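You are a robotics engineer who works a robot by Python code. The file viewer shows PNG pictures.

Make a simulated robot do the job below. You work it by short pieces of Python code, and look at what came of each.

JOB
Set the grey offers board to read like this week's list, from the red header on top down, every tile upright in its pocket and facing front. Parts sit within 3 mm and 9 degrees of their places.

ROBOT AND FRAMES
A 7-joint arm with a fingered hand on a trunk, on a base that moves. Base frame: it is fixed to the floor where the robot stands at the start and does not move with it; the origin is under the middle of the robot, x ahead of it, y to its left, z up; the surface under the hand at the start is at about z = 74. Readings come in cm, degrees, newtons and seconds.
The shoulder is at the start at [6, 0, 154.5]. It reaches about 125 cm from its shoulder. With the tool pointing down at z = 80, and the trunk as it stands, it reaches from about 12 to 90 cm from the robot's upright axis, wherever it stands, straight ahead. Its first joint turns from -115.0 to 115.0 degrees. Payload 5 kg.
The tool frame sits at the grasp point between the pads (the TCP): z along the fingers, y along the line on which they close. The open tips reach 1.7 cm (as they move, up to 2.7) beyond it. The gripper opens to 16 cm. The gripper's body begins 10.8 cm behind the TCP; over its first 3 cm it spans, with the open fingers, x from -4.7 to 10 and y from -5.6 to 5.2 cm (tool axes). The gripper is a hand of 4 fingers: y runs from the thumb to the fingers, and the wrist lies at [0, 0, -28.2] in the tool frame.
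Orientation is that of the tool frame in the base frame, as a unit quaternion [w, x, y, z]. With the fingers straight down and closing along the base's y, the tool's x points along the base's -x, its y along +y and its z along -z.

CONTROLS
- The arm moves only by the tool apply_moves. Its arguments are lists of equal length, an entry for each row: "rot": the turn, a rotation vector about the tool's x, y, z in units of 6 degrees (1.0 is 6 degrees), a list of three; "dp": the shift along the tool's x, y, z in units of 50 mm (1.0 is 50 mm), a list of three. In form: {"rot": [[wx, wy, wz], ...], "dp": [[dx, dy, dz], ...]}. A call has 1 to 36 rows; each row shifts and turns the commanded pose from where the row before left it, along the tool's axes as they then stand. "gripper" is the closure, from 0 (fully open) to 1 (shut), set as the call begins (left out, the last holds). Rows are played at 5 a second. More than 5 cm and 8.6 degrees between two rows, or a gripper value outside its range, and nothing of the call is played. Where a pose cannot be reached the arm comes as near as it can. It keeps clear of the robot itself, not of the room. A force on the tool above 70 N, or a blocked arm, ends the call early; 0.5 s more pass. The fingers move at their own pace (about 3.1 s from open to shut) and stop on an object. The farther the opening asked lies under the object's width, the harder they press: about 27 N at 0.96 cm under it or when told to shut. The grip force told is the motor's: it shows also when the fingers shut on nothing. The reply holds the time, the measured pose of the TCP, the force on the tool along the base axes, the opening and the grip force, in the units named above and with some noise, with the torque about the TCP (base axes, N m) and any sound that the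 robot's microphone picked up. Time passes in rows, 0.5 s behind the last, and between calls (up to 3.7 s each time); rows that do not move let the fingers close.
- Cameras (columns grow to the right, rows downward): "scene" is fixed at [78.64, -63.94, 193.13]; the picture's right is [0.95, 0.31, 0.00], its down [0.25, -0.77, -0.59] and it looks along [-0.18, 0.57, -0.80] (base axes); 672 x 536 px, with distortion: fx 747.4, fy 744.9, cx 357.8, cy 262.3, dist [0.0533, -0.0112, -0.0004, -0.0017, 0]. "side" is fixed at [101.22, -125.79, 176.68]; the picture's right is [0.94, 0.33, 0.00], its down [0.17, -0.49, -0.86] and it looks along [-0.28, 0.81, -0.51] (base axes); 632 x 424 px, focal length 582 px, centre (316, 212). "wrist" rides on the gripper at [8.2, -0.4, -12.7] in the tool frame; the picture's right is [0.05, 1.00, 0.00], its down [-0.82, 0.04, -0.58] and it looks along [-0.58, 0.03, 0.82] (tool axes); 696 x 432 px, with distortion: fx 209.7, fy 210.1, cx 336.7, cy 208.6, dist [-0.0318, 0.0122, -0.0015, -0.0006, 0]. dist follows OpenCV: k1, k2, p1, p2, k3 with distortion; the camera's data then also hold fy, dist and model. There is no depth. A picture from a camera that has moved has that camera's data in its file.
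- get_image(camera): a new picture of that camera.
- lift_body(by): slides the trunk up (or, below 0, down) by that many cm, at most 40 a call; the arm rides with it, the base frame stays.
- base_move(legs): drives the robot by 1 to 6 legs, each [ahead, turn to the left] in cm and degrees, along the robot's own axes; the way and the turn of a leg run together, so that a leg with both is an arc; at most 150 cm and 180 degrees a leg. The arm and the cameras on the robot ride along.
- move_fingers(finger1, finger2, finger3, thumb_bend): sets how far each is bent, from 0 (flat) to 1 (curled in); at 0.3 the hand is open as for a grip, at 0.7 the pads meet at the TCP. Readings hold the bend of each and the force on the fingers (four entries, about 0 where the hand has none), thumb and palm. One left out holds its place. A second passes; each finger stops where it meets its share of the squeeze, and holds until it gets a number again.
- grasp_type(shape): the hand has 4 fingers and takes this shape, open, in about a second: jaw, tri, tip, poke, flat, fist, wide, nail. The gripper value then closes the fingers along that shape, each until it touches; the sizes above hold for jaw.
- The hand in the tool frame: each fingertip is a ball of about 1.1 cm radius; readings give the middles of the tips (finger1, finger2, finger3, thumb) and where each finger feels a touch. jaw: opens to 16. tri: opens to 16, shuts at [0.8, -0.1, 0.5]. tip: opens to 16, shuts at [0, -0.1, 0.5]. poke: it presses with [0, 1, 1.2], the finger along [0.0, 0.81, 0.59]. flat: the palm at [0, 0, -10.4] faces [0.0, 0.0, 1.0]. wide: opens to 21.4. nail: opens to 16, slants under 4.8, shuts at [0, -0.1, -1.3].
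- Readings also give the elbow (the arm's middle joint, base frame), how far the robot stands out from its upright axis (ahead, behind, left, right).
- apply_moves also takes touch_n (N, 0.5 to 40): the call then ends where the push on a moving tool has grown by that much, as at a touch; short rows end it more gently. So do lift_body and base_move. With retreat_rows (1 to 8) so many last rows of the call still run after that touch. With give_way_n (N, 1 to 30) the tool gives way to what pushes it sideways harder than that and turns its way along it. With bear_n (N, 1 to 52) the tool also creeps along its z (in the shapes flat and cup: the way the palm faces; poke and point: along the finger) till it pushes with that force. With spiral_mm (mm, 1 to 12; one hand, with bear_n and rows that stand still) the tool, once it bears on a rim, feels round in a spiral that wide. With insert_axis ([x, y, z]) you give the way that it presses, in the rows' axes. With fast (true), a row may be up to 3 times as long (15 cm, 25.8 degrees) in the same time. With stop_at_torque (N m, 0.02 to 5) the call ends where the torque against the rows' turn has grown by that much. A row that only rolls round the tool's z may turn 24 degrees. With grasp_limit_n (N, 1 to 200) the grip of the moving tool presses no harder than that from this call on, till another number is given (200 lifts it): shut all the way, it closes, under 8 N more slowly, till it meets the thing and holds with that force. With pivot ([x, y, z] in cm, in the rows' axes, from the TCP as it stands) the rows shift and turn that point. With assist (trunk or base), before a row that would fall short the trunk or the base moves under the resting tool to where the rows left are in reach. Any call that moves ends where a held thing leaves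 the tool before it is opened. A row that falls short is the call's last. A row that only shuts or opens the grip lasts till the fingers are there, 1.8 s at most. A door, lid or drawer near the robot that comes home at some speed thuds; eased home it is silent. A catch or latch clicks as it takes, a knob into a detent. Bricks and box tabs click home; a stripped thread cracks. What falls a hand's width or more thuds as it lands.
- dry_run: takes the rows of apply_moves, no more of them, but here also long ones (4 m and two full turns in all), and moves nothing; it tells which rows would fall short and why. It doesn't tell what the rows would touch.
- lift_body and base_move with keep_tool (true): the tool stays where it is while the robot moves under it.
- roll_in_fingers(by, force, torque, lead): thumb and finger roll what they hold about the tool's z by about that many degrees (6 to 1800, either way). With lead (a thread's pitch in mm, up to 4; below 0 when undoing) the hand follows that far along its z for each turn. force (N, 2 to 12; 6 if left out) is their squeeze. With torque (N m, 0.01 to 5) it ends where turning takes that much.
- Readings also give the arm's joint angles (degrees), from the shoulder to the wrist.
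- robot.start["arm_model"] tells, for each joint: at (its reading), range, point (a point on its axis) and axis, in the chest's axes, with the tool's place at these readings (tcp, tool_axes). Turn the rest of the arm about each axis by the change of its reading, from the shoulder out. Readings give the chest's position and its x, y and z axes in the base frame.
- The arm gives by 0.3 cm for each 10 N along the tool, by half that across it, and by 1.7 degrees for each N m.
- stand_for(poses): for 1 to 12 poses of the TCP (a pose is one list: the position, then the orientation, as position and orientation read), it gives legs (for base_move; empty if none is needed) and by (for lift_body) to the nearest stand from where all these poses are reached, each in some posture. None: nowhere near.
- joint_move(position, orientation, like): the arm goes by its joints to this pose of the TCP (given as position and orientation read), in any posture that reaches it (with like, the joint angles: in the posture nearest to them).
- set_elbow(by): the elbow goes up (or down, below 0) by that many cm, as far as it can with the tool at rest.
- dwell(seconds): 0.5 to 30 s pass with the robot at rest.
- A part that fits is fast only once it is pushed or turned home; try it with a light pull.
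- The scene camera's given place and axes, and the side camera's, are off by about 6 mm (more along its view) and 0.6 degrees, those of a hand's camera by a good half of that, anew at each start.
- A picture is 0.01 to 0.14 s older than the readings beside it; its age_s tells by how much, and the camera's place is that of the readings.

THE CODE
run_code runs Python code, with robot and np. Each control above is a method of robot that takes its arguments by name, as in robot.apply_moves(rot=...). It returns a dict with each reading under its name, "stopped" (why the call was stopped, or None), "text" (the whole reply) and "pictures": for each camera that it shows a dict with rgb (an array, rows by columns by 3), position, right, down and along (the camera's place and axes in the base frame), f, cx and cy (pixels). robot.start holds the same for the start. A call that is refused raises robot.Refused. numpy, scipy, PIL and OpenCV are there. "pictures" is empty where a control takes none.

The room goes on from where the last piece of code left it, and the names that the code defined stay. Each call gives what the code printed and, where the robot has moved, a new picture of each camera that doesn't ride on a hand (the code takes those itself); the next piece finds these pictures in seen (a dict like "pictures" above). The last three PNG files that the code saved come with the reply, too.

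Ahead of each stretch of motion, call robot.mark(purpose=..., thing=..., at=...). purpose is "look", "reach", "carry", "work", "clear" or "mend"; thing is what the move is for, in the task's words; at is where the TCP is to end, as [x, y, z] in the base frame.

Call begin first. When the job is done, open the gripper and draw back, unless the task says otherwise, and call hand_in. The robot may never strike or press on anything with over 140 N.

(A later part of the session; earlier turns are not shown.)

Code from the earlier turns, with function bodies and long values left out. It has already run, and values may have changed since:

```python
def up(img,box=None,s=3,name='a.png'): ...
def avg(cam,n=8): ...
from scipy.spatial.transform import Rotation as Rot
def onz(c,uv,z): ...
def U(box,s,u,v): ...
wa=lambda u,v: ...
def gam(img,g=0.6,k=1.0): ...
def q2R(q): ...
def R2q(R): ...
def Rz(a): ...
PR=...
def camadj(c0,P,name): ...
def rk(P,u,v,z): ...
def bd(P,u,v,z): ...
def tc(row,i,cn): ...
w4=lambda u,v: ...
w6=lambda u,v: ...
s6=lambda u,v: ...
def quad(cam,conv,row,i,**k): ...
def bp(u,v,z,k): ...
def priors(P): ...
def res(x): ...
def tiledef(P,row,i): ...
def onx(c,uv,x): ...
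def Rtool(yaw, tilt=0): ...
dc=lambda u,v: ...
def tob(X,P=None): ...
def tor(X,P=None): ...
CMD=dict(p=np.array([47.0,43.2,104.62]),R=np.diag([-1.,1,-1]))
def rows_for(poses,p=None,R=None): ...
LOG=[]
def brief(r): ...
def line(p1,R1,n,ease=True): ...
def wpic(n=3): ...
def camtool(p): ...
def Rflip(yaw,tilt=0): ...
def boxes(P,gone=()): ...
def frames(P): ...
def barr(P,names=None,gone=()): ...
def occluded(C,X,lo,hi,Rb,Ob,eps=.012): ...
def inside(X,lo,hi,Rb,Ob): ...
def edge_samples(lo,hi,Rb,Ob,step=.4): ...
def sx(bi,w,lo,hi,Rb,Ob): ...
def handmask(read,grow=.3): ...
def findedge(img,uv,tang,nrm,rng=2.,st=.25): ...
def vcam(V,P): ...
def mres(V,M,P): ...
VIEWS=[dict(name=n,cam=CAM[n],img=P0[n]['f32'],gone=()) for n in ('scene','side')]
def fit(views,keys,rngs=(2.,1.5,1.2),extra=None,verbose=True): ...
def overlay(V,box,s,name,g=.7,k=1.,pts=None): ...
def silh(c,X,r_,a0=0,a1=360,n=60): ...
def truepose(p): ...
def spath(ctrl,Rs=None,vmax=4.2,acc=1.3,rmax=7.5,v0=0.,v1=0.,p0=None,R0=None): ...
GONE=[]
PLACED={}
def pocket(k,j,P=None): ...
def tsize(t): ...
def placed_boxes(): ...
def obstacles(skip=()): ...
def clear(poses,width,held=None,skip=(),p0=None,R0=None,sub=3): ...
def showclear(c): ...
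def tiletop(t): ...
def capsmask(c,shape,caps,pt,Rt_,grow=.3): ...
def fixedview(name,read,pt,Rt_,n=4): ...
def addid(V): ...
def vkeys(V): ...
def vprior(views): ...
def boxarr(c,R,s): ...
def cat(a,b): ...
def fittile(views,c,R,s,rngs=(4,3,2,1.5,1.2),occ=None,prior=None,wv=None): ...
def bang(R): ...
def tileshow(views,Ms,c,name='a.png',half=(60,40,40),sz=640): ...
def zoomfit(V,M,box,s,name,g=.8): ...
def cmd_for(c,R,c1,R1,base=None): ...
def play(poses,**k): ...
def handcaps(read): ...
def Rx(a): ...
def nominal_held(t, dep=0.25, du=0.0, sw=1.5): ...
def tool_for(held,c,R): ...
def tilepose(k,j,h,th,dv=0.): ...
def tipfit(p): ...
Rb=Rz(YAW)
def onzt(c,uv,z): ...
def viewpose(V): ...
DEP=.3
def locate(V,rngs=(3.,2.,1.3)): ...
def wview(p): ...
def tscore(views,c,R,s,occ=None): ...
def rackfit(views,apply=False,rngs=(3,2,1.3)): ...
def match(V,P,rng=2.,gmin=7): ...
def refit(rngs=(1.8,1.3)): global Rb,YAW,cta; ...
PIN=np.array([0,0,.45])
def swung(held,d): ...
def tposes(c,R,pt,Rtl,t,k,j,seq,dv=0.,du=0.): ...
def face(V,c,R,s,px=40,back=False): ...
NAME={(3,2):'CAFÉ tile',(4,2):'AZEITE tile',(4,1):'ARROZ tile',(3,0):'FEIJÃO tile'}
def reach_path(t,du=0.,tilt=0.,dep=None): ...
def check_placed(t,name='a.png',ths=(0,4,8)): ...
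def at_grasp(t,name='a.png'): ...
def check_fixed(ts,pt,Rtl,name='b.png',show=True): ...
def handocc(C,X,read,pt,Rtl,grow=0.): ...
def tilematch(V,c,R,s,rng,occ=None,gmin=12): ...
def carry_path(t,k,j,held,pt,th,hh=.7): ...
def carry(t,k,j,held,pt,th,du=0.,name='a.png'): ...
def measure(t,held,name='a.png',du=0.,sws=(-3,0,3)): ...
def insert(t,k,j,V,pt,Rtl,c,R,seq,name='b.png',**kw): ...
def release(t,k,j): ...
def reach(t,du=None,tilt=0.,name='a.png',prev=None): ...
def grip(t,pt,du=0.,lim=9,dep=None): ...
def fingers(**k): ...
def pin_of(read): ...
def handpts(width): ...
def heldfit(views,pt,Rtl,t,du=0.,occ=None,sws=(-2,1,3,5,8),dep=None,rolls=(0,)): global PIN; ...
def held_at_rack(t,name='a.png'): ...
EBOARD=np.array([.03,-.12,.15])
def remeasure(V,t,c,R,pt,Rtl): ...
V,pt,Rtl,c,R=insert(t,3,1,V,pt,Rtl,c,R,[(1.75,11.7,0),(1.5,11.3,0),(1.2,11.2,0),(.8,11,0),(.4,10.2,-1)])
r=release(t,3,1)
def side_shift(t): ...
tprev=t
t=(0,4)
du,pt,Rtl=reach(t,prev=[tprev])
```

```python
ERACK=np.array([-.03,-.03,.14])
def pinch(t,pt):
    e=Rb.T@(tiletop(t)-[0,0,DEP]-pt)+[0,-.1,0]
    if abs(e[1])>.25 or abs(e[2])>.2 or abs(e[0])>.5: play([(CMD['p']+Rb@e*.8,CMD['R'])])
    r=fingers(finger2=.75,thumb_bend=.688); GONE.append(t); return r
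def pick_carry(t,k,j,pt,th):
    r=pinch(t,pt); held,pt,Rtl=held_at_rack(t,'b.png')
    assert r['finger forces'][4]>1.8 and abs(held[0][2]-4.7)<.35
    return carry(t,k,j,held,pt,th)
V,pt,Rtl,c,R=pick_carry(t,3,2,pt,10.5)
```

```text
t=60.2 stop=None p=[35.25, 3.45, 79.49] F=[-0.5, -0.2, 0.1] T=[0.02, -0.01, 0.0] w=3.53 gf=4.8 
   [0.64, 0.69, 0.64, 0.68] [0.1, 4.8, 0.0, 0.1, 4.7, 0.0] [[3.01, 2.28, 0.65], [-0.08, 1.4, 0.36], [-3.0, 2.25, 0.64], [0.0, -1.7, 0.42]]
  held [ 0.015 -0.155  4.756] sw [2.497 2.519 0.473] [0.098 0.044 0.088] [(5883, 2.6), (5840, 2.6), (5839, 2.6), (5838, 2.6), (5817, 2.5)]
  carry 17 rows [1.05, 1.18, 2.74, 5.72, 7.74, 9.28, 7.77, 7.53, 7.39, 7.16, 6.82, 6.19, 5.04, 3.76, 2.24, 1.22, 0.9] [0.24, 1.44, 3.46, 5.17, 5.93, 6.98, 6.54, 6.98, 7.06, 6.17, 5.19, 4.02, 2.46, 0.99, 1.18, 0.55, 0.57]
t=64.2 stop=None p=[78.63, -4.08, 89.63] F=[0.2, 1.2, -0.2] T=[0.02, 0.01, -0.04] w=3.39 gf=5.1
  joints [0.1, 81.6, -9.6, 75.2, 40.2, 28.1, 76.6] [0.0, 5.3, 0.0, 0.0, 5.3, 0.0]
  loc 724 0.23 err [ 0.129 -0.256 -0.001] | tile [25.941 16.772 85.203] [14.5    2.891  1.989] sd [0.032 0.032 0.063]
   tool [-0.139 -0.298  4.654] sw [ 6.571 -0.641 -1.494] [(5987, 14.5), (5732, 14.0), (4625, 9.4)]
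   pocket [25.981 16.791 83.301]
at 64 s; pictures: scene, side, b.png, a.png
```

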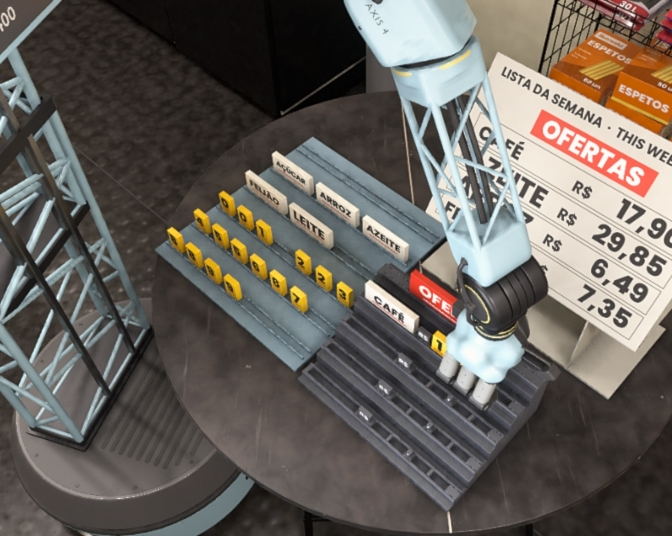

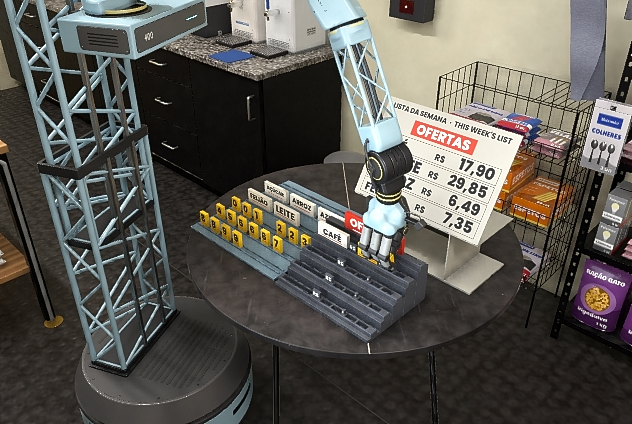

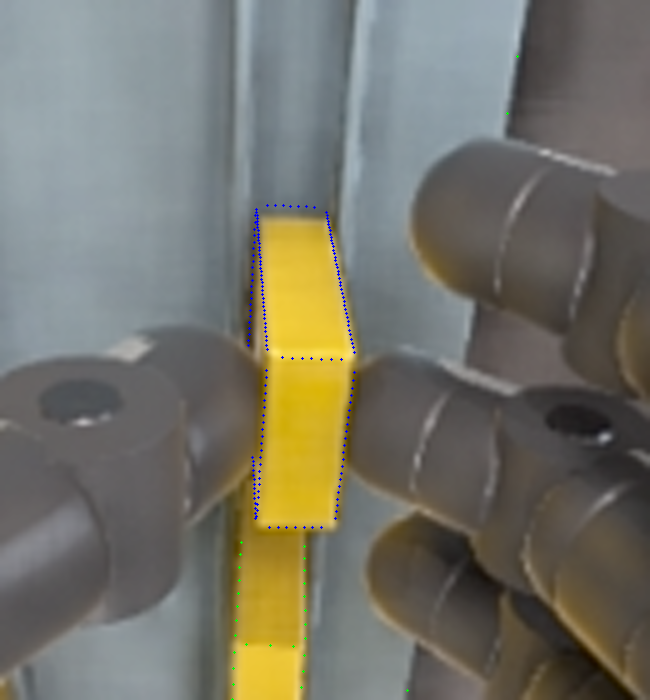

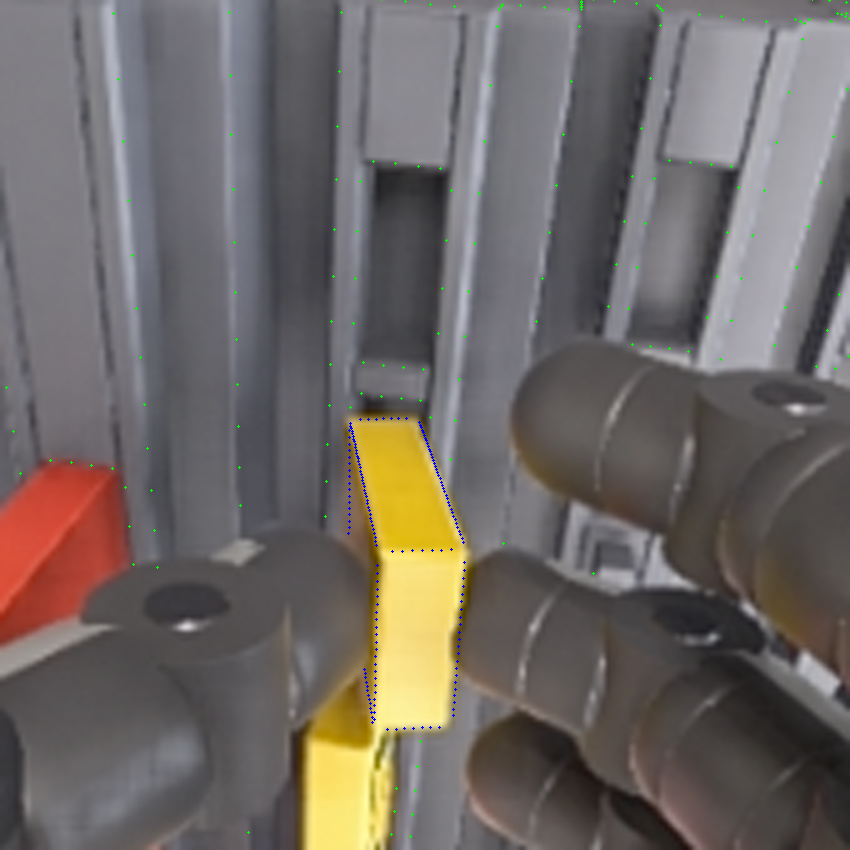

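```python
def swing_of(Rtl,R): return float(np.degrees(Rot.from_matrix(Rtl.T@R@np.diag([1.,-1,-1])).as_rotvec())[0])
def auto_seq(t,k,j,pt,Rtl,c,R,thf,hf,need=.42):
    held=((c-pt)@Rtl,Rtl.T@R,tsize(t)); th0=float(bang(R)[0]); h0=float(tob(c)[2]-pocket(k,j)[2])
    def cl(h,th,d):
        p_,R_=tool_for(swung(held,d),*tilepose(k,j,h,th)); return clear([(p_,R_)],.9,p0=p_,R0=R_,sub=1)[0][0][0]
    d=0.
    while cl(hf,thf,d)<need and d>-9: d-=.5
    the=max(min(th0,thf+3),thf)
    while cl(.8,the,0)<.35 and the<15: the+=.5
    seq=[(max(h0-.2,1.65),(th0+the)/2,0),(1.5,the,0),(1.15,the,0),(.8,the,0)]
    if the-thf>2 or d<-2.5: seq.append(((.8+hf)/2-.03,(the+thf)/2,d/2))
    return seq+[(hf,thf,d)]
def insert(t,k,j,V,pt,Rtl,c,R,seq=None,name='b.png',thf=10.,hf=.38,**kw):
    seq=seq or auto_seq(t,k,j,pt,Rtl,c,R,thf,hf); print('  seq',np.round(seq,1).tolist())
    ps,tr=tposes(c,R,pt,Rtl,t,k,j,seq,dv=0.,du=-.03)
    print('  clear',[a[0][0] for a in clear(tr,.9,p0=pt,R0=Rtl,sub=1)],clear(tr[-1:],2.,p0=tr[-1][0],R0=tr[-1][1])[0][0])
    r=play(ps,touch_n=4.5,**kw); print('  ',r['finger forces'])
    held=swung(((c-pt)@Rtl,Rtl.T@R,tsize(t)),seq[-1][2]*.7)
    out=measure(t,held,name); print('   off',tob(out[3])-pocket(k,j)); return out
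V,pt,Rtl,c,R=insert(t,3,2,V,pt,Rtl,c,R)
```

```text
seq [[1.7, 14.0, 0.0], [1.5, 13.5, 0.0], [1.2, 13.5, 0.0], [0.8, 13.5, 0.0], [0.6, 11.8, -4.2], [0.4, 10.0, -8.5]]
  clear [0.94, 0.76, 0.57, 0.37, 0.39, 0.46] (-0.04, 'th.1/P4h')
t=65.8 stop=None p=[78.64, -3.62, 88.34] F=[-0.8, -1.3, 0.6] T=[-0.01, 0.0, -0.02] w=3.38 gf=5.4
   [0.0, 5.5, 0.0, 0.1, 4.6, 0.0]
  loc 707 0.24 err [ 0.231 -0.221  0.154] | tile [25.892 16.951 83.875] [11.236  1.864 -0.286] sd [0.103 0.064 0.083]
   tool [-0.284  0.268  4.65 ] sw [-0.642 -2.374 -0.894] [(5148, 11.2), (5129, 11.2), (5054, 11.3)]
   off [-0.089  0.161  0.574]
at 66 s; pictures: scene, side, b.png
```

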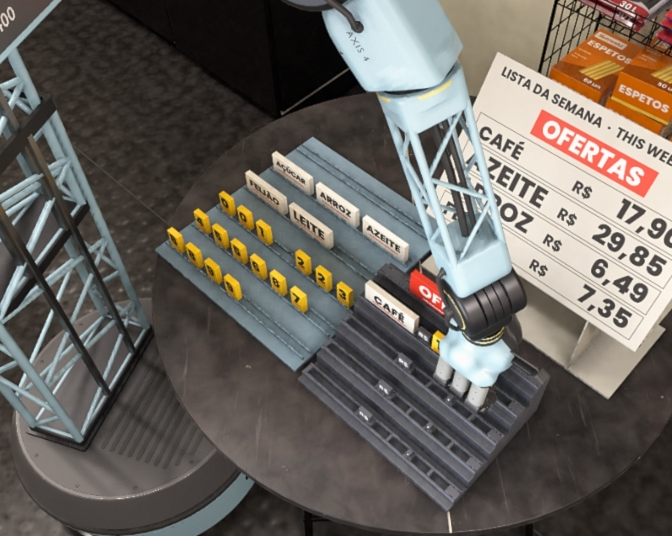

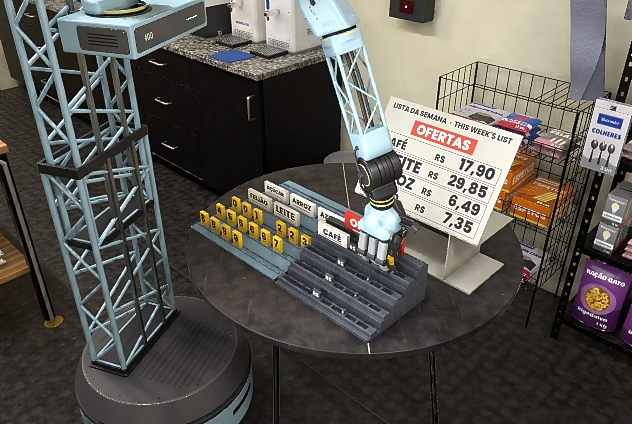

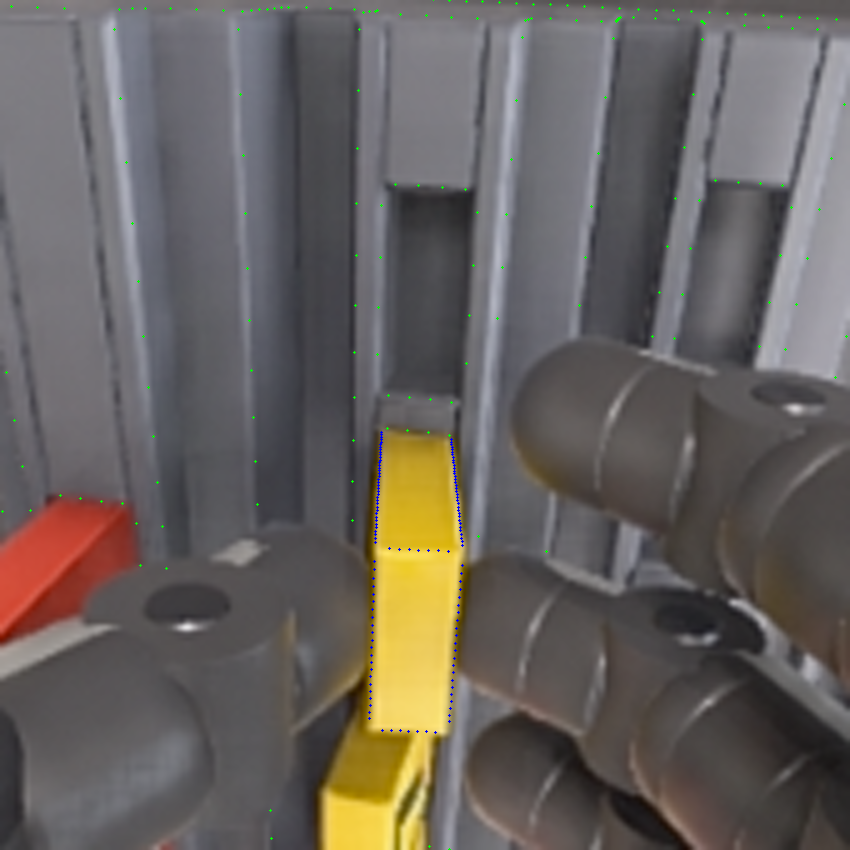

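```python
def release(t,k,j,pt,Rtl):
    cl=clear([(pt,Rtl)],2.,p0=pt,R0=Rtl,sub=1)[0][0]; fw=min(max(.12-cl[0],0)/.8,.3); print('  open clearance',cl,'fwd',fw)
    robot.mark(purpose='clear',thing=NAME[t],at=(CMD['p']+[0,0,3]).tolist())
    ps=[(CMD['p'],CMD['R'])] if fw<.05 else [(CMD['p']+Rb@np.array([0,-fw*a,0]),CMD['R']) for a in (.3,.7,1,1)]
    r=play(ps,gripper=1-1.9/16); PLACED[t]=(k,j); print('  ',r['finger forces'],r['fingertips'])
    assert max(r['finger forces'])<.7 and r['fingertips'][1][1]-r['fingertips'][3][1]>3.75
    return r
release(t,3,2,pt,Rtl); tprev=t; t=(2,1)
du,pt,Rtl=reach(t,prev=[tprev])
```

```text
open clearance (-0.02, 'th.1/P4h') fwd 0.17499999999999996
t=66.8 stop=None p=[78.56, -3.69, 88.38] F=[-0.6, 0.1, 0.0] T=[-0.02, -0.03, -0.02] w=1.64 gf=0.1
   [0.0, 0.5, 0.0, 0.1, 0.6, 0.0] [[3.01, 2.07, 0.68], [-0.02, 1.68, 0.39], [-2.98, 2.09, 0.61], [-0.02, -1.59, 0.35]]
Traceback (most recent call last):
  File "code59", line 9, in <module>
    release(t,3,2,pt,Rtl); tprev=t; t=(2,1)
    ~~~~~~~^^^^^^^^^^^^^^
  File "code59", line 7, in release
    assert max(r['finger forces'])<.7 and r['fingertips'][1][1]-r['fingertips'][3][1]>3.75
           ^^^^^^^^^^^^^^^^^^^^^^^^^^^^^^^^^^^^^^^^^^^^^^^^^^^^^^^^^^^^^^^^^^^^^^^^^^^^^^^
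AssertionError
at 67 s; pictures: scene, side
```

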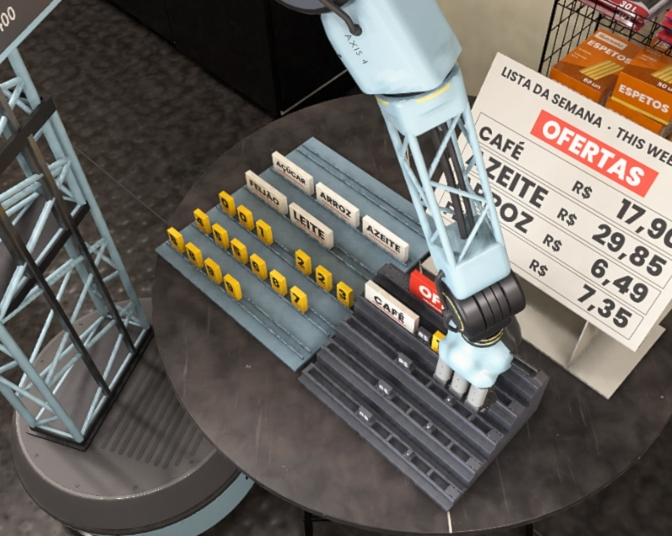

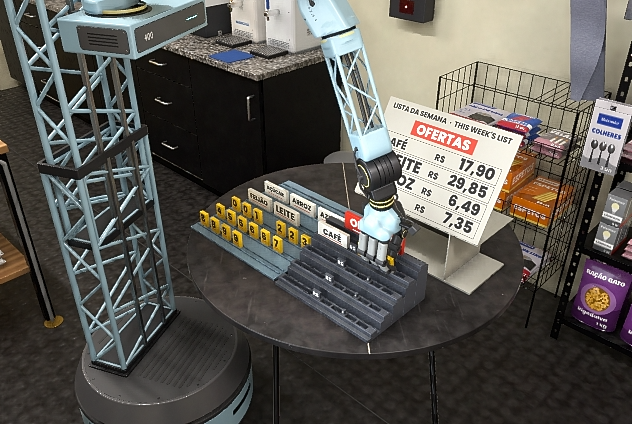

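```python
p,_=avg('wrist',1); p,_=avg('wrist',1)
up(gam(p['f32'],.7),(220,70,470,280),4,'a.png')
r=robot.dwell(seconds=.5); LOG.append(({a:b for a,b in r.items() if a!='pictures'},dict(CMD))); print(brief(r),r['bend'],r['finger forces'],r['fingertips'])
```

```text
t=67.3 stop=None p=[78.56, -3.69, 88.37] F=[0.2, 0.2, -0.9] T=[-0.02, 0.0, -0.01] w=1.63 gf=0.1 [0.65, 0.68, 0.65, 0.67] [0.1, 0.7, 0.0, 0.1, 0.7, 0.0] [[3.01, 2.07, 0.68], [-0.02, 1.68, 0.39], [-2.94, 2.02, 0.64], [-0.02, -1.59, 0.35]]
at 67 s; pictures: scene, side, a.png
```

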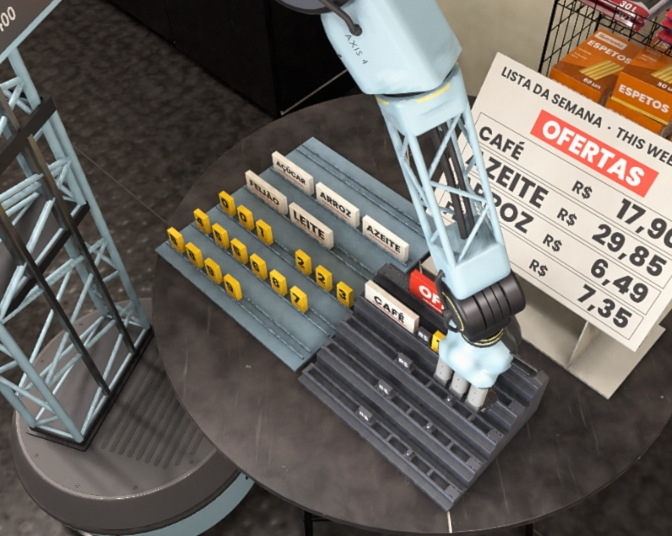

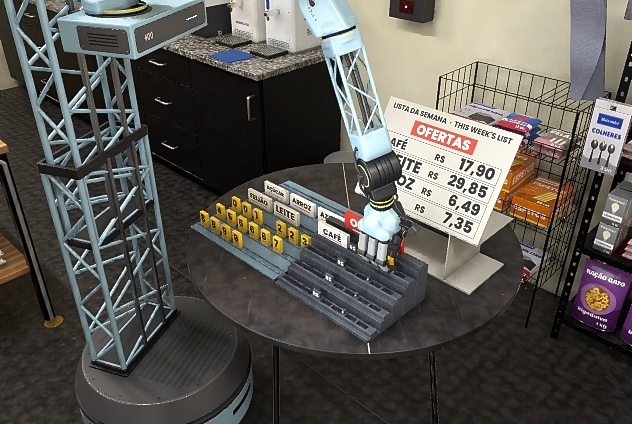

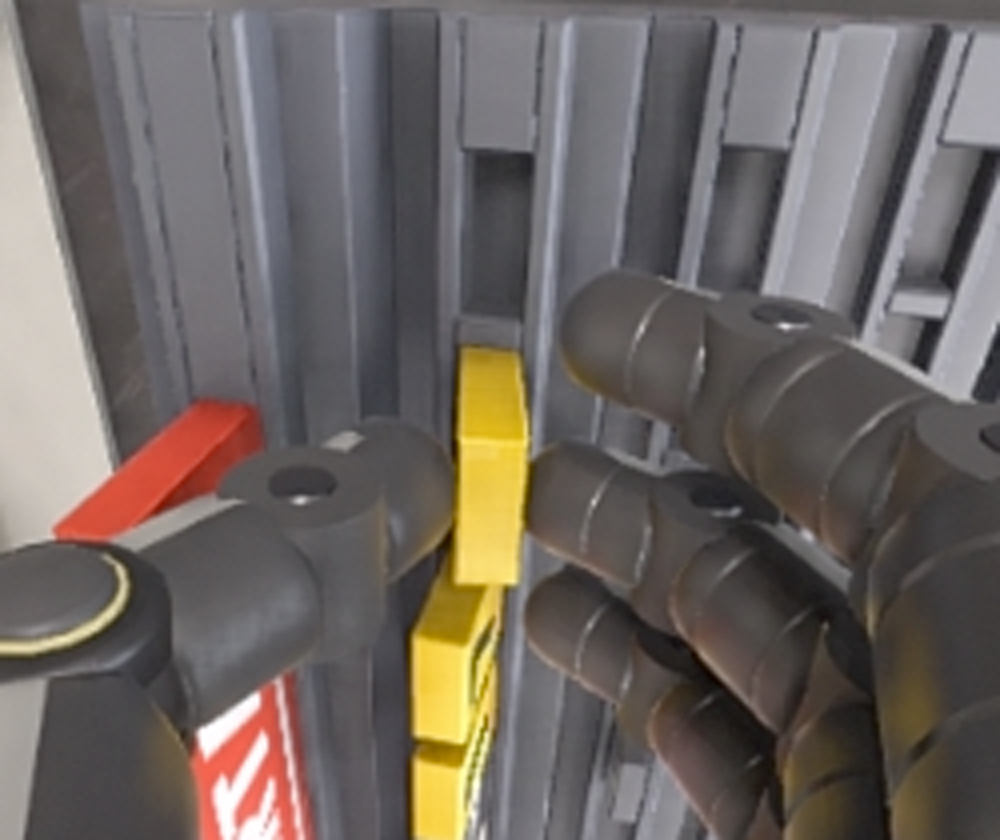

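```python
r=fingers(finger2=.635,thumb_bend=.648)
p,_=avg('wrist',1); p,_=avg('wrist',1)
up(gam(p['f32'],.7),(220,70,470,280),4,'a.png')
```

```text
t=68.5 stop=None p=[78.56, -3.7, 88.36] F=[0.2, -0.5, -0.1] T=[-0.02, 0.0, 0.0] w=3.88 gf=0.0 
   [0.65, 0.64, 0.65, 0.64] [0.0, 0.1, 0.1, 0.0, 0.1, 0.0] [[3.01, 2.07, 0.68], [0.04, 2.42, 0.46], [-2.94, 2.02, 0.64], [0.05, -2.4, 0.41]]
at 69 s; pictures: scene, side, a.png
```

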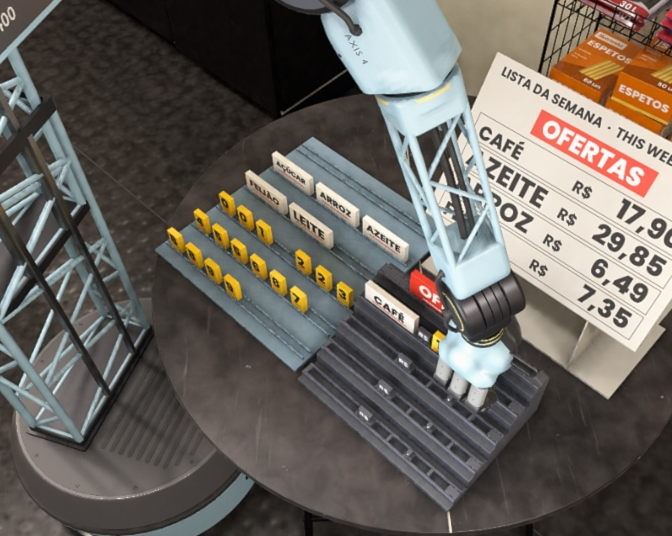

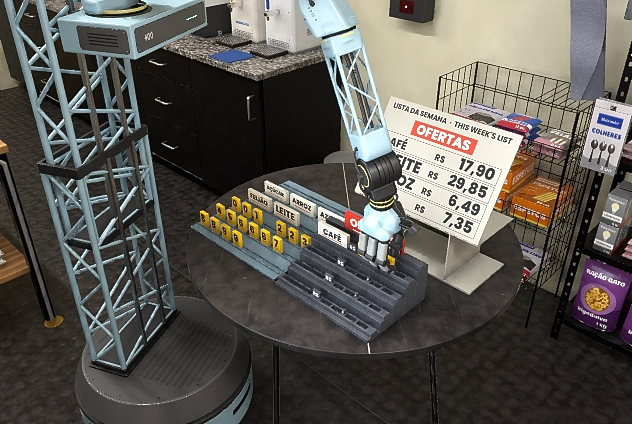

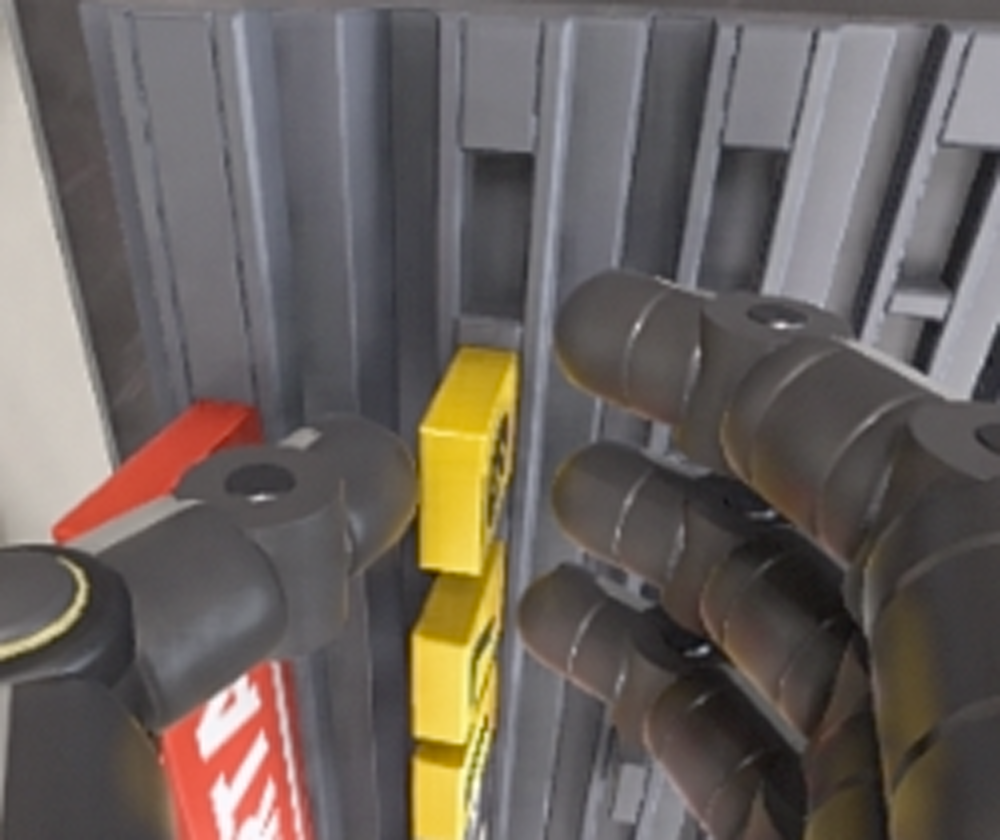

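```python
def reach(t,du=0.,tilt=0.,name='a.png',prev=None,**kw):
    path,g,cl=reach_path(t,du,tilt); print('  reach',len(path),cl)
    d=robot.dry_run(**rows_for(path))['text']; assert d.startswith('every row'),d
    robot.mark(purpose='reach',thing=NAME[t],at=g.tolist())
    r=play(path,**kw); print('  joints',r['joint angles'],r['fingertips']); assert r['stopped'] is None
    V,pt,Rtl=at_grasp(t,name)
    if prev: check_fixed(prev,pt,Rtl)
    return du,pt,Rtl
def release(t,k,j,pt,Rtl):
    print('  open clearance',clear([(pt,Rtl)],2.,p0=pt,R0=Rtl,sub=1)[0][0])
    robot.mark(purpose='clear',thing=NAME[t],at=(CMD['p']+[0,0,3]).tolist())
    r=fingers(finger1=.635,finger2=.635,finger3=.635,thumb_bend=.648); PLACED[t]=(k,j)
    assert max(r['finger forces'])<.5 and r['fingertips'][1][1]-r['fingertips'][3][1]>4.1
    return r
tprev=t; t=(2,1)
du,pt,Rtl=reach(t,prev=[(5,0),tprev])
```

```text
reach 19 [-0.15  0.33  0.98  1.53  1.99  2.32  2.48  2.34  2.98  4.83  8.21  7.97  7.2   5.69  4.02  2.13  0.83  0.73  0.58]
t=72.7 stop=None p=[25.68, 22.4, 79.79] F=[0.4, -0.7, -0.2] T=[0.01, -0.02, -0.04] w=3.91 gf=0.1
  joints [-0.8, 103.7, 28.5, 120.1, 36.3, -51.5, 84.3] [[2.93, 1.99, 0.67], [0.03, 2.34, 0.66], [-2.94, 2.02, 0.64], [0.05, -2.4, 0.41]]
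grasp off [-0.16  -0.131 -0.164] err [-0.19  -0.161  0.276] rot [-0.062  0.168 -0.291] 601 0.26
  placed header off [ 0.04 -0.   -0.02] ang [-1.8  0.1  0.3]
  placed digit tile 9 off [0.04 0.05 0.04] ang [-0.7 -0.1  0.3]
at 73 s; pictures: scene, side, a.png, b.png
```

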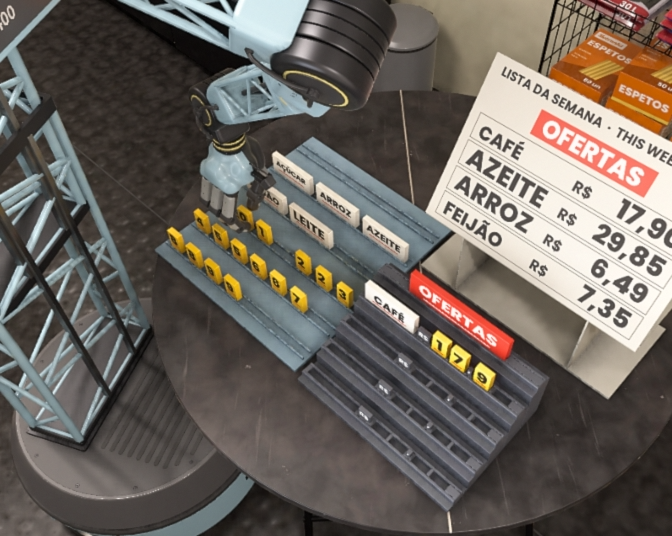

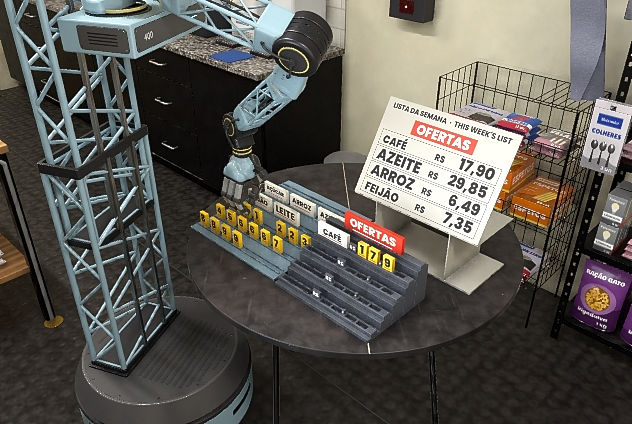

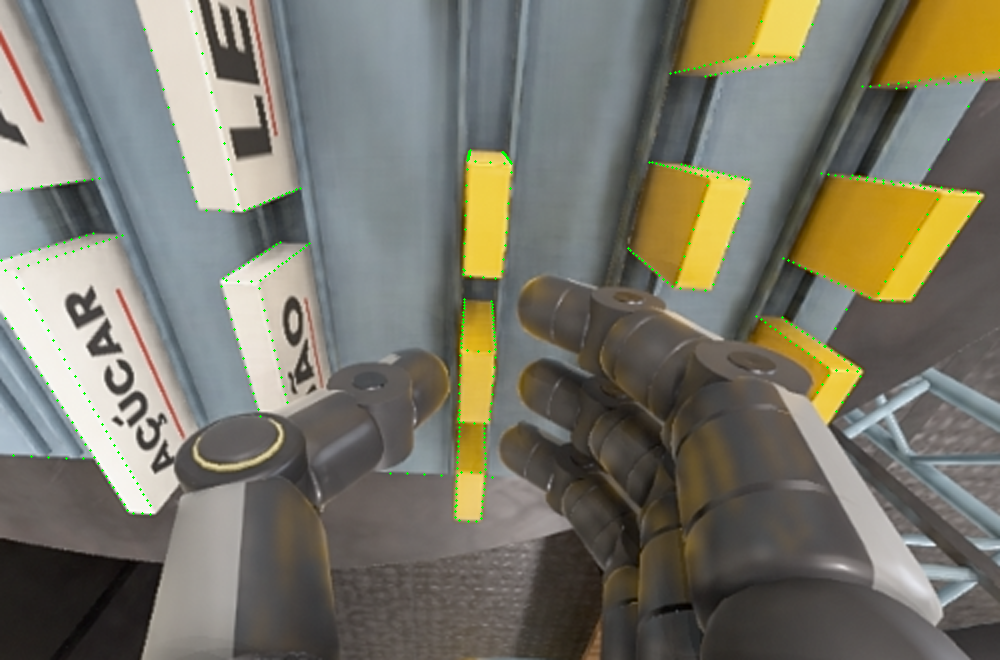

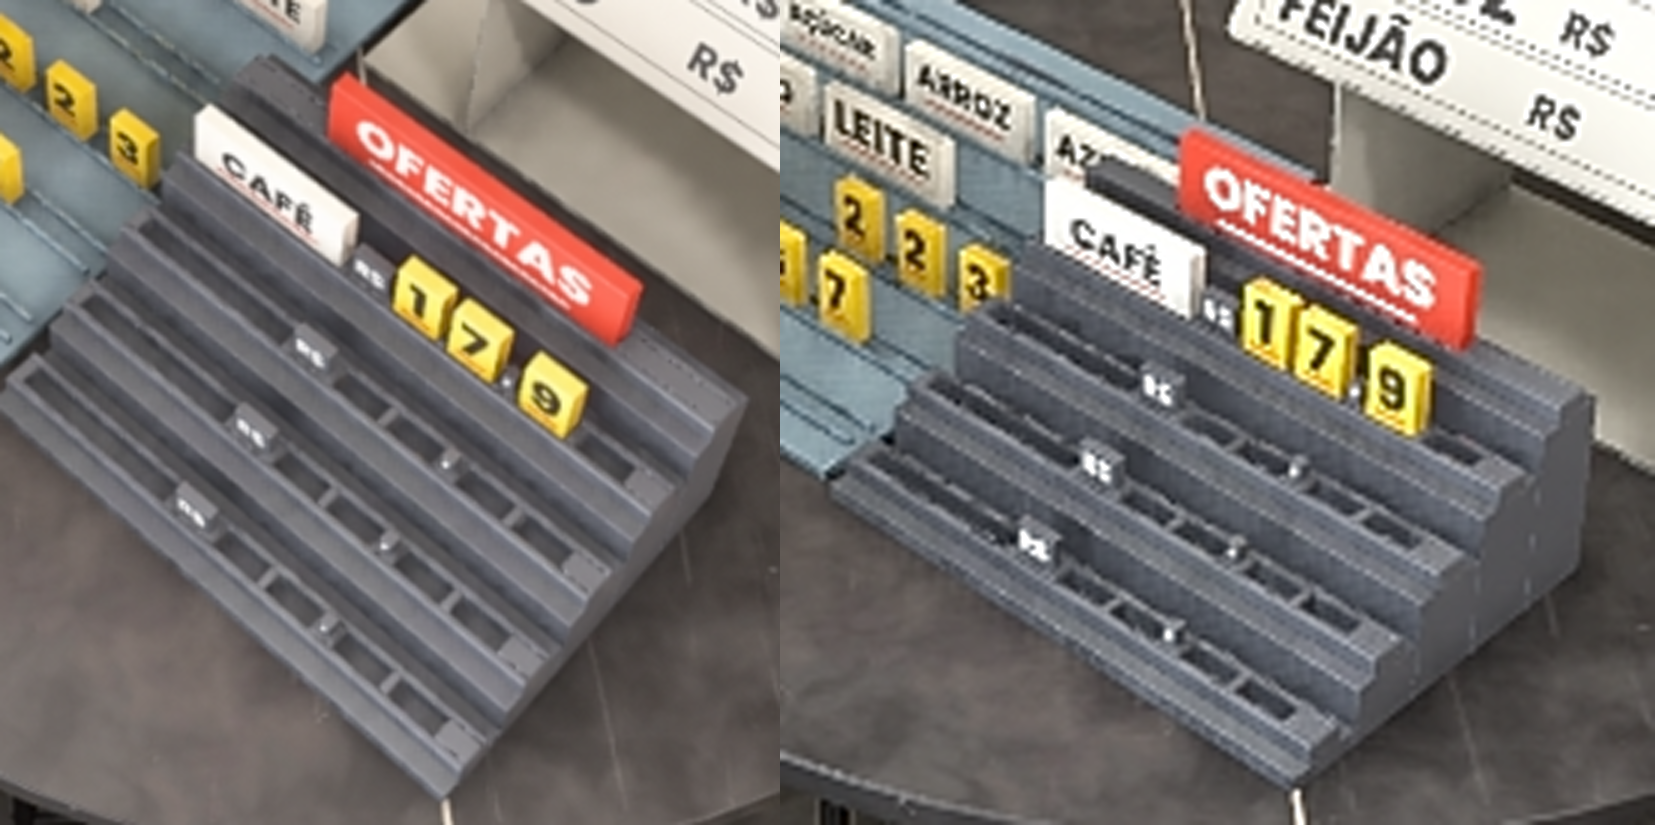

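```python
def pick_carry(t,k,j,pt,th):
    r=pinch(t,pt); held,pt,Rtl=held_at_rack(t,None)
    assert r['finger forces'][4]>1.8 and abs(held[0][2]-4.7)<.35
    o=Rb.T@(pt-tiletop(t)); sw=swing_of(np.eye(3),held[1])+2
    h=nominal_held(t,-o[2],o[0],sw); held=(h[0]+[0,.1+PIN[1],0],h[1],h[2])
    return carry(t,k,j,held,pt,th)
V,pt,Rtl,c,R=pick_carry(t,3,3,pt,7.)
```

```text
t=73.9 stop=None p=[25.7, 22.39, 79.8] F=[-0.1, -0.3, 0.3] T=[0.04, -0.01, -0.01] w=3.37 gf=3.7 
   [0.65, 0.69, 0.65, 0.68] [0.0, 3.5, 0.0, 0.1, 3.5, 0.0] [[2.93, 1.99, 0.67], [-0.01, 1.4, 0.38], [-2.94, 2.02, 0.64], [-0.01, -1.86, 0.39]]
  held [ 0.07  -0.041  4.861] sw [ 0.015 -0.599  0.08 ] [0.108 0.051 0.085] [(5151, -0.0), (5041, 0.2), (4859, 0.1), (4818, 0.1), (4366, 2.7)]
Traceback (most recent call last):
  File "code63", line 8, in <module>
    V,pt,Rtl,c,R=pick_carry(t,3,3,pt,7.)
                 ~~~~~~~~~~^^^^^^^^^^^^^
  File "code63", line 7, in pick_carry
    return carry(t,k,j,held,pt,th)
  File "code44", line 22, in carry
    path,ph,cl=carry_path(t,k,j,held,pt,th)
               ~~~~~~~~~~^^^^^^^^^^^^^^^^^^
  File "code44", line 20, in carry_path
    raise RuntimeError('no path')
RuntimeError: no path
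at 74 s; pictures: scene, side
```

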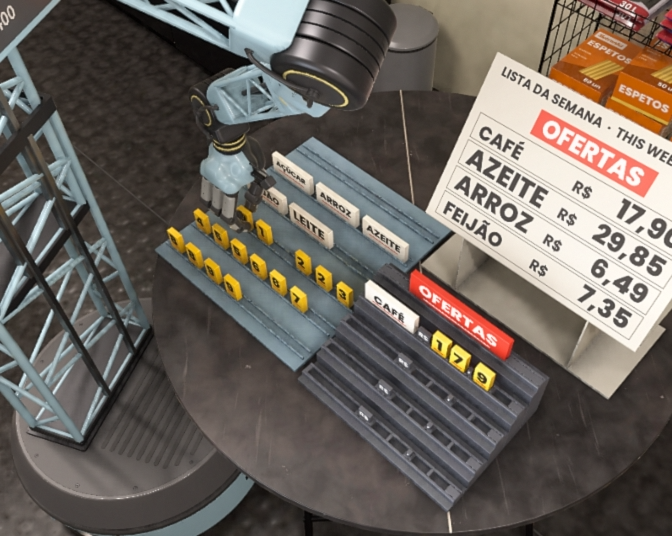

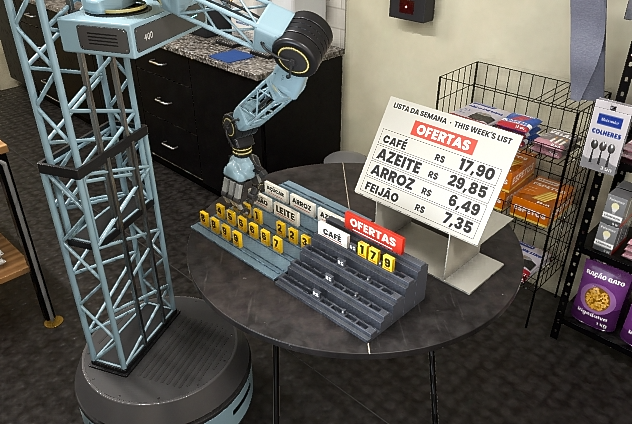

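```python
def carry_path(t,k,j,held,pt,th,hh=.7):
    ph,Rh=tool_for(held,*tilepose(k,j,PR['rh']+hh,th)); pe=ph-Rb@EBOARD; p0=CMD['p']; b0=tob(p0); b1=tob(pe); E0=pt-p0; cand=[]
    for up0 in (7,9,12):
        for vm in (0,-3,-6):
            for zm in (1,4,7,10):
                for up1,fw in ((4,1.),(5,3.),(7,1.5),(7,5.),(9,3.)):
                    e=b1+[0,-fw,up1]; s=b0+[0,0,up0]; dd=e-s; L=np.linalg.norm(dd[:2]); f=min(10/L,.33)
                    m1=s+dd*f; m2=e-dd*f; zz=max(b1[2],86)+zm
                    m1[2]=max(s[2]+1,s[2]+(zz-s[2])*.5); m2[2]=zz; m2[1]=min(m2[1],e[1])+vm if b0[0]<-15 or b1[0]>12 else m2[1]+vm
                    ctrl=[bd(PR,*a) for a in (s,m1,m2,e)]+[pe]
                    cand.append((np.linalg.norm(np.diff(np.vstack([p0]+ctrl),axis=0),axis=1).sum(),ctrl))
    for L,ctrl in sorted(cand,key=lambda a:a[0]):
        path=spath(ctrl,[(.15,CMD['R']),(.75,Rh)],vmax=4.6); X=np.array([a for a,b in path]); n=len(X)
        s=np.linspace(0,1,n)[:,None]; tp=[(a+e,b) for (a,b),e in zip(path,E0*(1-s)+s*(Rb@EBOARD))]
        cl=clear(tp,.6,held,p0=pt,sub=2); ch=np.array([a[0][0] for a in cl]); ctl=np.array([a[1][0] for a in cl])
        d0=np.linalg.norm(X-p0,axis=1); d0=np.r_[0,d0[:-1]]; d1=np.linalg.norm(X-pe,axis=1)
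        need=np.minimum(np.minimum(d0*.3-.2,.35+d1*.12),1.4)
        low=(X[:,2]<p0[2]+2.)&(np.arange(n)<n//2)
        if (ctl>need).all() and (ch>np.minimum(need,1.4)-.15).all() and np.linalg.norm((X-p0)[low,:2],axis=1).max()<.25: return path,ph,cl
    raise RuntimeError('no path')
def rack_held(t):
    held,pt,Rtl=held_at_rack(t,None); assert abs(held[0][2]-4.7)<.35
    o=Rb.T@(pt-tiletop(t)); sw=swing_of(np.eye(3),held[1])+1.5
    h=nominal_held(t,-o[2],o[0],sw); return (h[0]+[0,.1+PIN[1],0],h[1],h[2]),pt
def pick_carry(t,k,j,pt,th):
    r=pinch(t,pt); assert r['finger forces'][4]>1.8
    held,pt=rack_held(t); return carry(t,k,j,held,pt,th)
held,pt=rack_held(t)
V,pt,Rtl,c,R=carry(t,3,3,held,pt,7.)
```

```text
held [ 0.095 -0.05   4.853] sw [ 0.153 -0.347  0.141] [0.108 0.05  0.086] [(5272, 0.1), (5139, -0.0), (5020, 0.2), (4843, 0.1), (4764, -0.0)]
  carry 23 rows [0.7, 0.91, 2.44, 4.85, 6.61, 7.77, 8.7, 9.21, 7.7, 4.76, 2.93, 2.83, 3.4, 4.02, 4.78, 5.42, 6.1, 6.52, 5.68, 3.81, 2.36, 1.52, 1.13] [0.38, 1.64, 1.44, 1.6, 3.38, 4.55, 5.56, 6.02, 6.6, 4.48, 1.44, 1.69, 2.19, 2.69, 3.23, 3.79, 4.3, 4.5, 3.39, 1.25, 0.72, 0.75, 0.64]
t=78.8 stop=None p=[81.86, -5.38, 89.86] F=[-1.1, -0.4, 0.0] T=[0.0, -0.02, 0.01] w=3.27 gf=4.2
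  joints [-4.7, 84.1, -17.3, 70.0, 45.2, 31.5, 78.1] [0.0, 4.5, 0.0, 0.1, 4.5, 0.0]
  loc 679 0.24 err [ 0.166 -0.182  0.003] | tile [29.818 16.565 84.994] [8.395 0.111 2.62 ] sd [0.029 0.028 0.064]
   tool [ 0.03  -0.095  4.914] sw [ 3.149 -0.336 -2.422] [(6028, 8.4), (6025, 8.4), (6020, 8.4)]
   pocket [29.777 16.791 83.301]
at 79 s; pictures: scene, side, a.png
```

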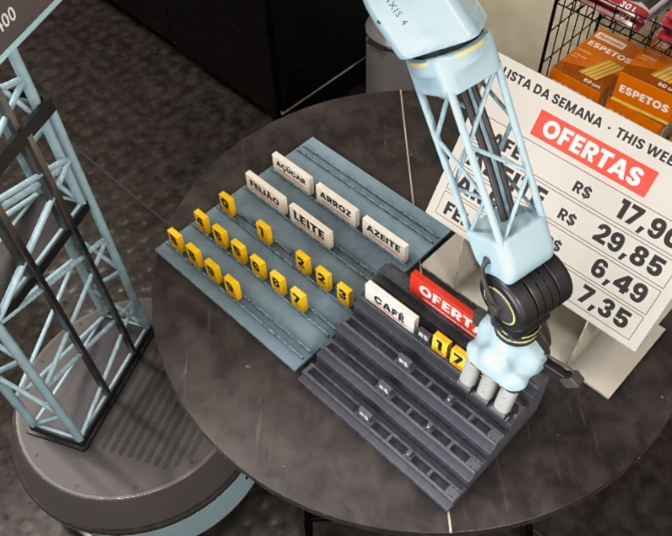

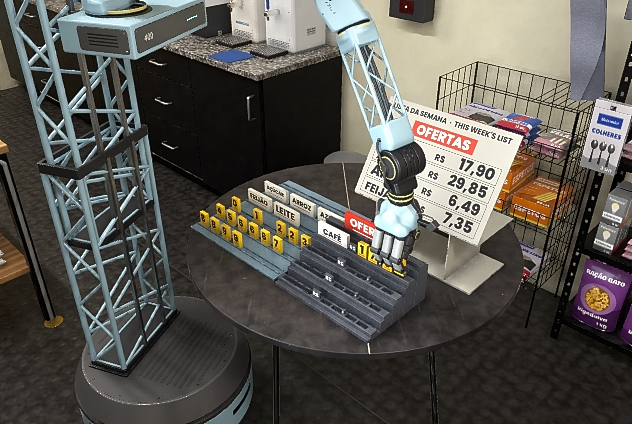

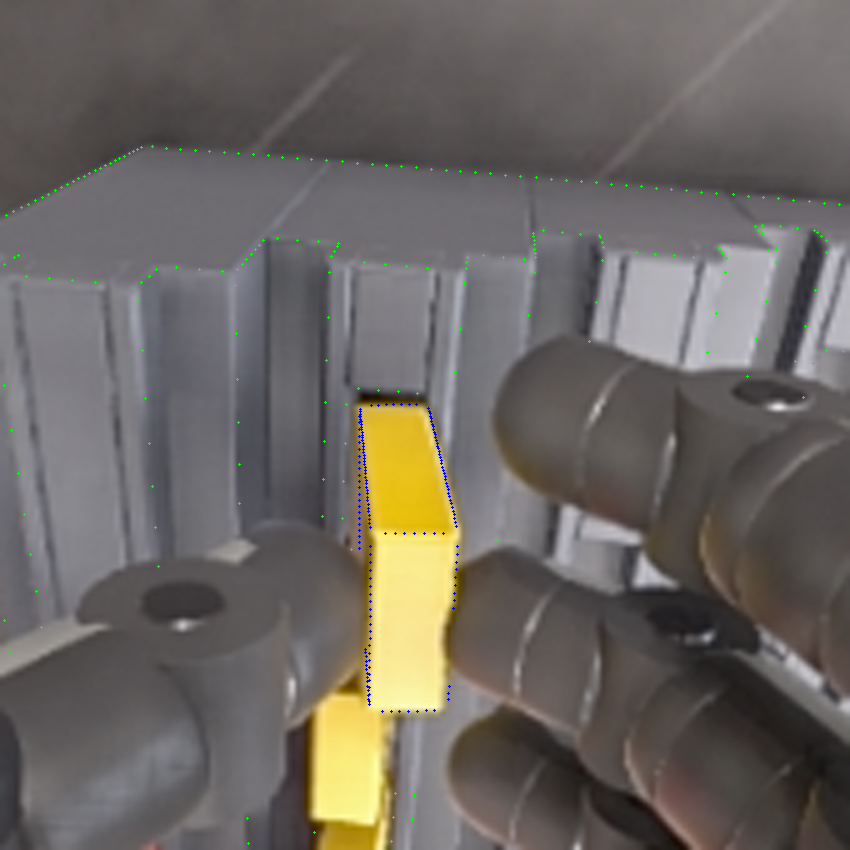

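```python
V,pt,Rtl,c,R=insert(t,3,3,V,pt,Rtl,c,R,seq=[(1.62,8.2,0),(1.48,8,0),(1.15,8,0),(.7,7.5,0),(.25,7,0)])
```

```text
seq [[1.6, 8.2, 0.0], [1.5, 8.0, 0.0], [1.2, 8.0, 0.0], [0.7, 7.5, 0.0], [0.2, 7.0, 0.0]]
  clear [0.76, 0.71, 0.63, 0.55, 0.49] (0.42, 'f3.0/P32')
t=80.3 stop=None p=[81.89, -4.78, 88.69] F=[-0.3, -0.3, 0.2] T=[-0.05, 0.03, 0.01] w=3.27 gf=4.4
   [0.1, 4.8, 0.0, 0.0, 4.3, 0.0]
  loc 624 0.22 err [ 0.095 -0.122  0.266] | tile [29.767 16.825 83.867] [ 5.605 -0.619 -0.019] sd [0.103 0.056 0.089]
   tool [ 0.134 -0.001  4.856] sw [ 1.579  0.406 -2.547] [(6176, 5.6), (6167, 5.6), (6167, 5.6)]
   off [-0.009  0.035  0.566]
at 80 s; pictures: scene, side, b.png
```

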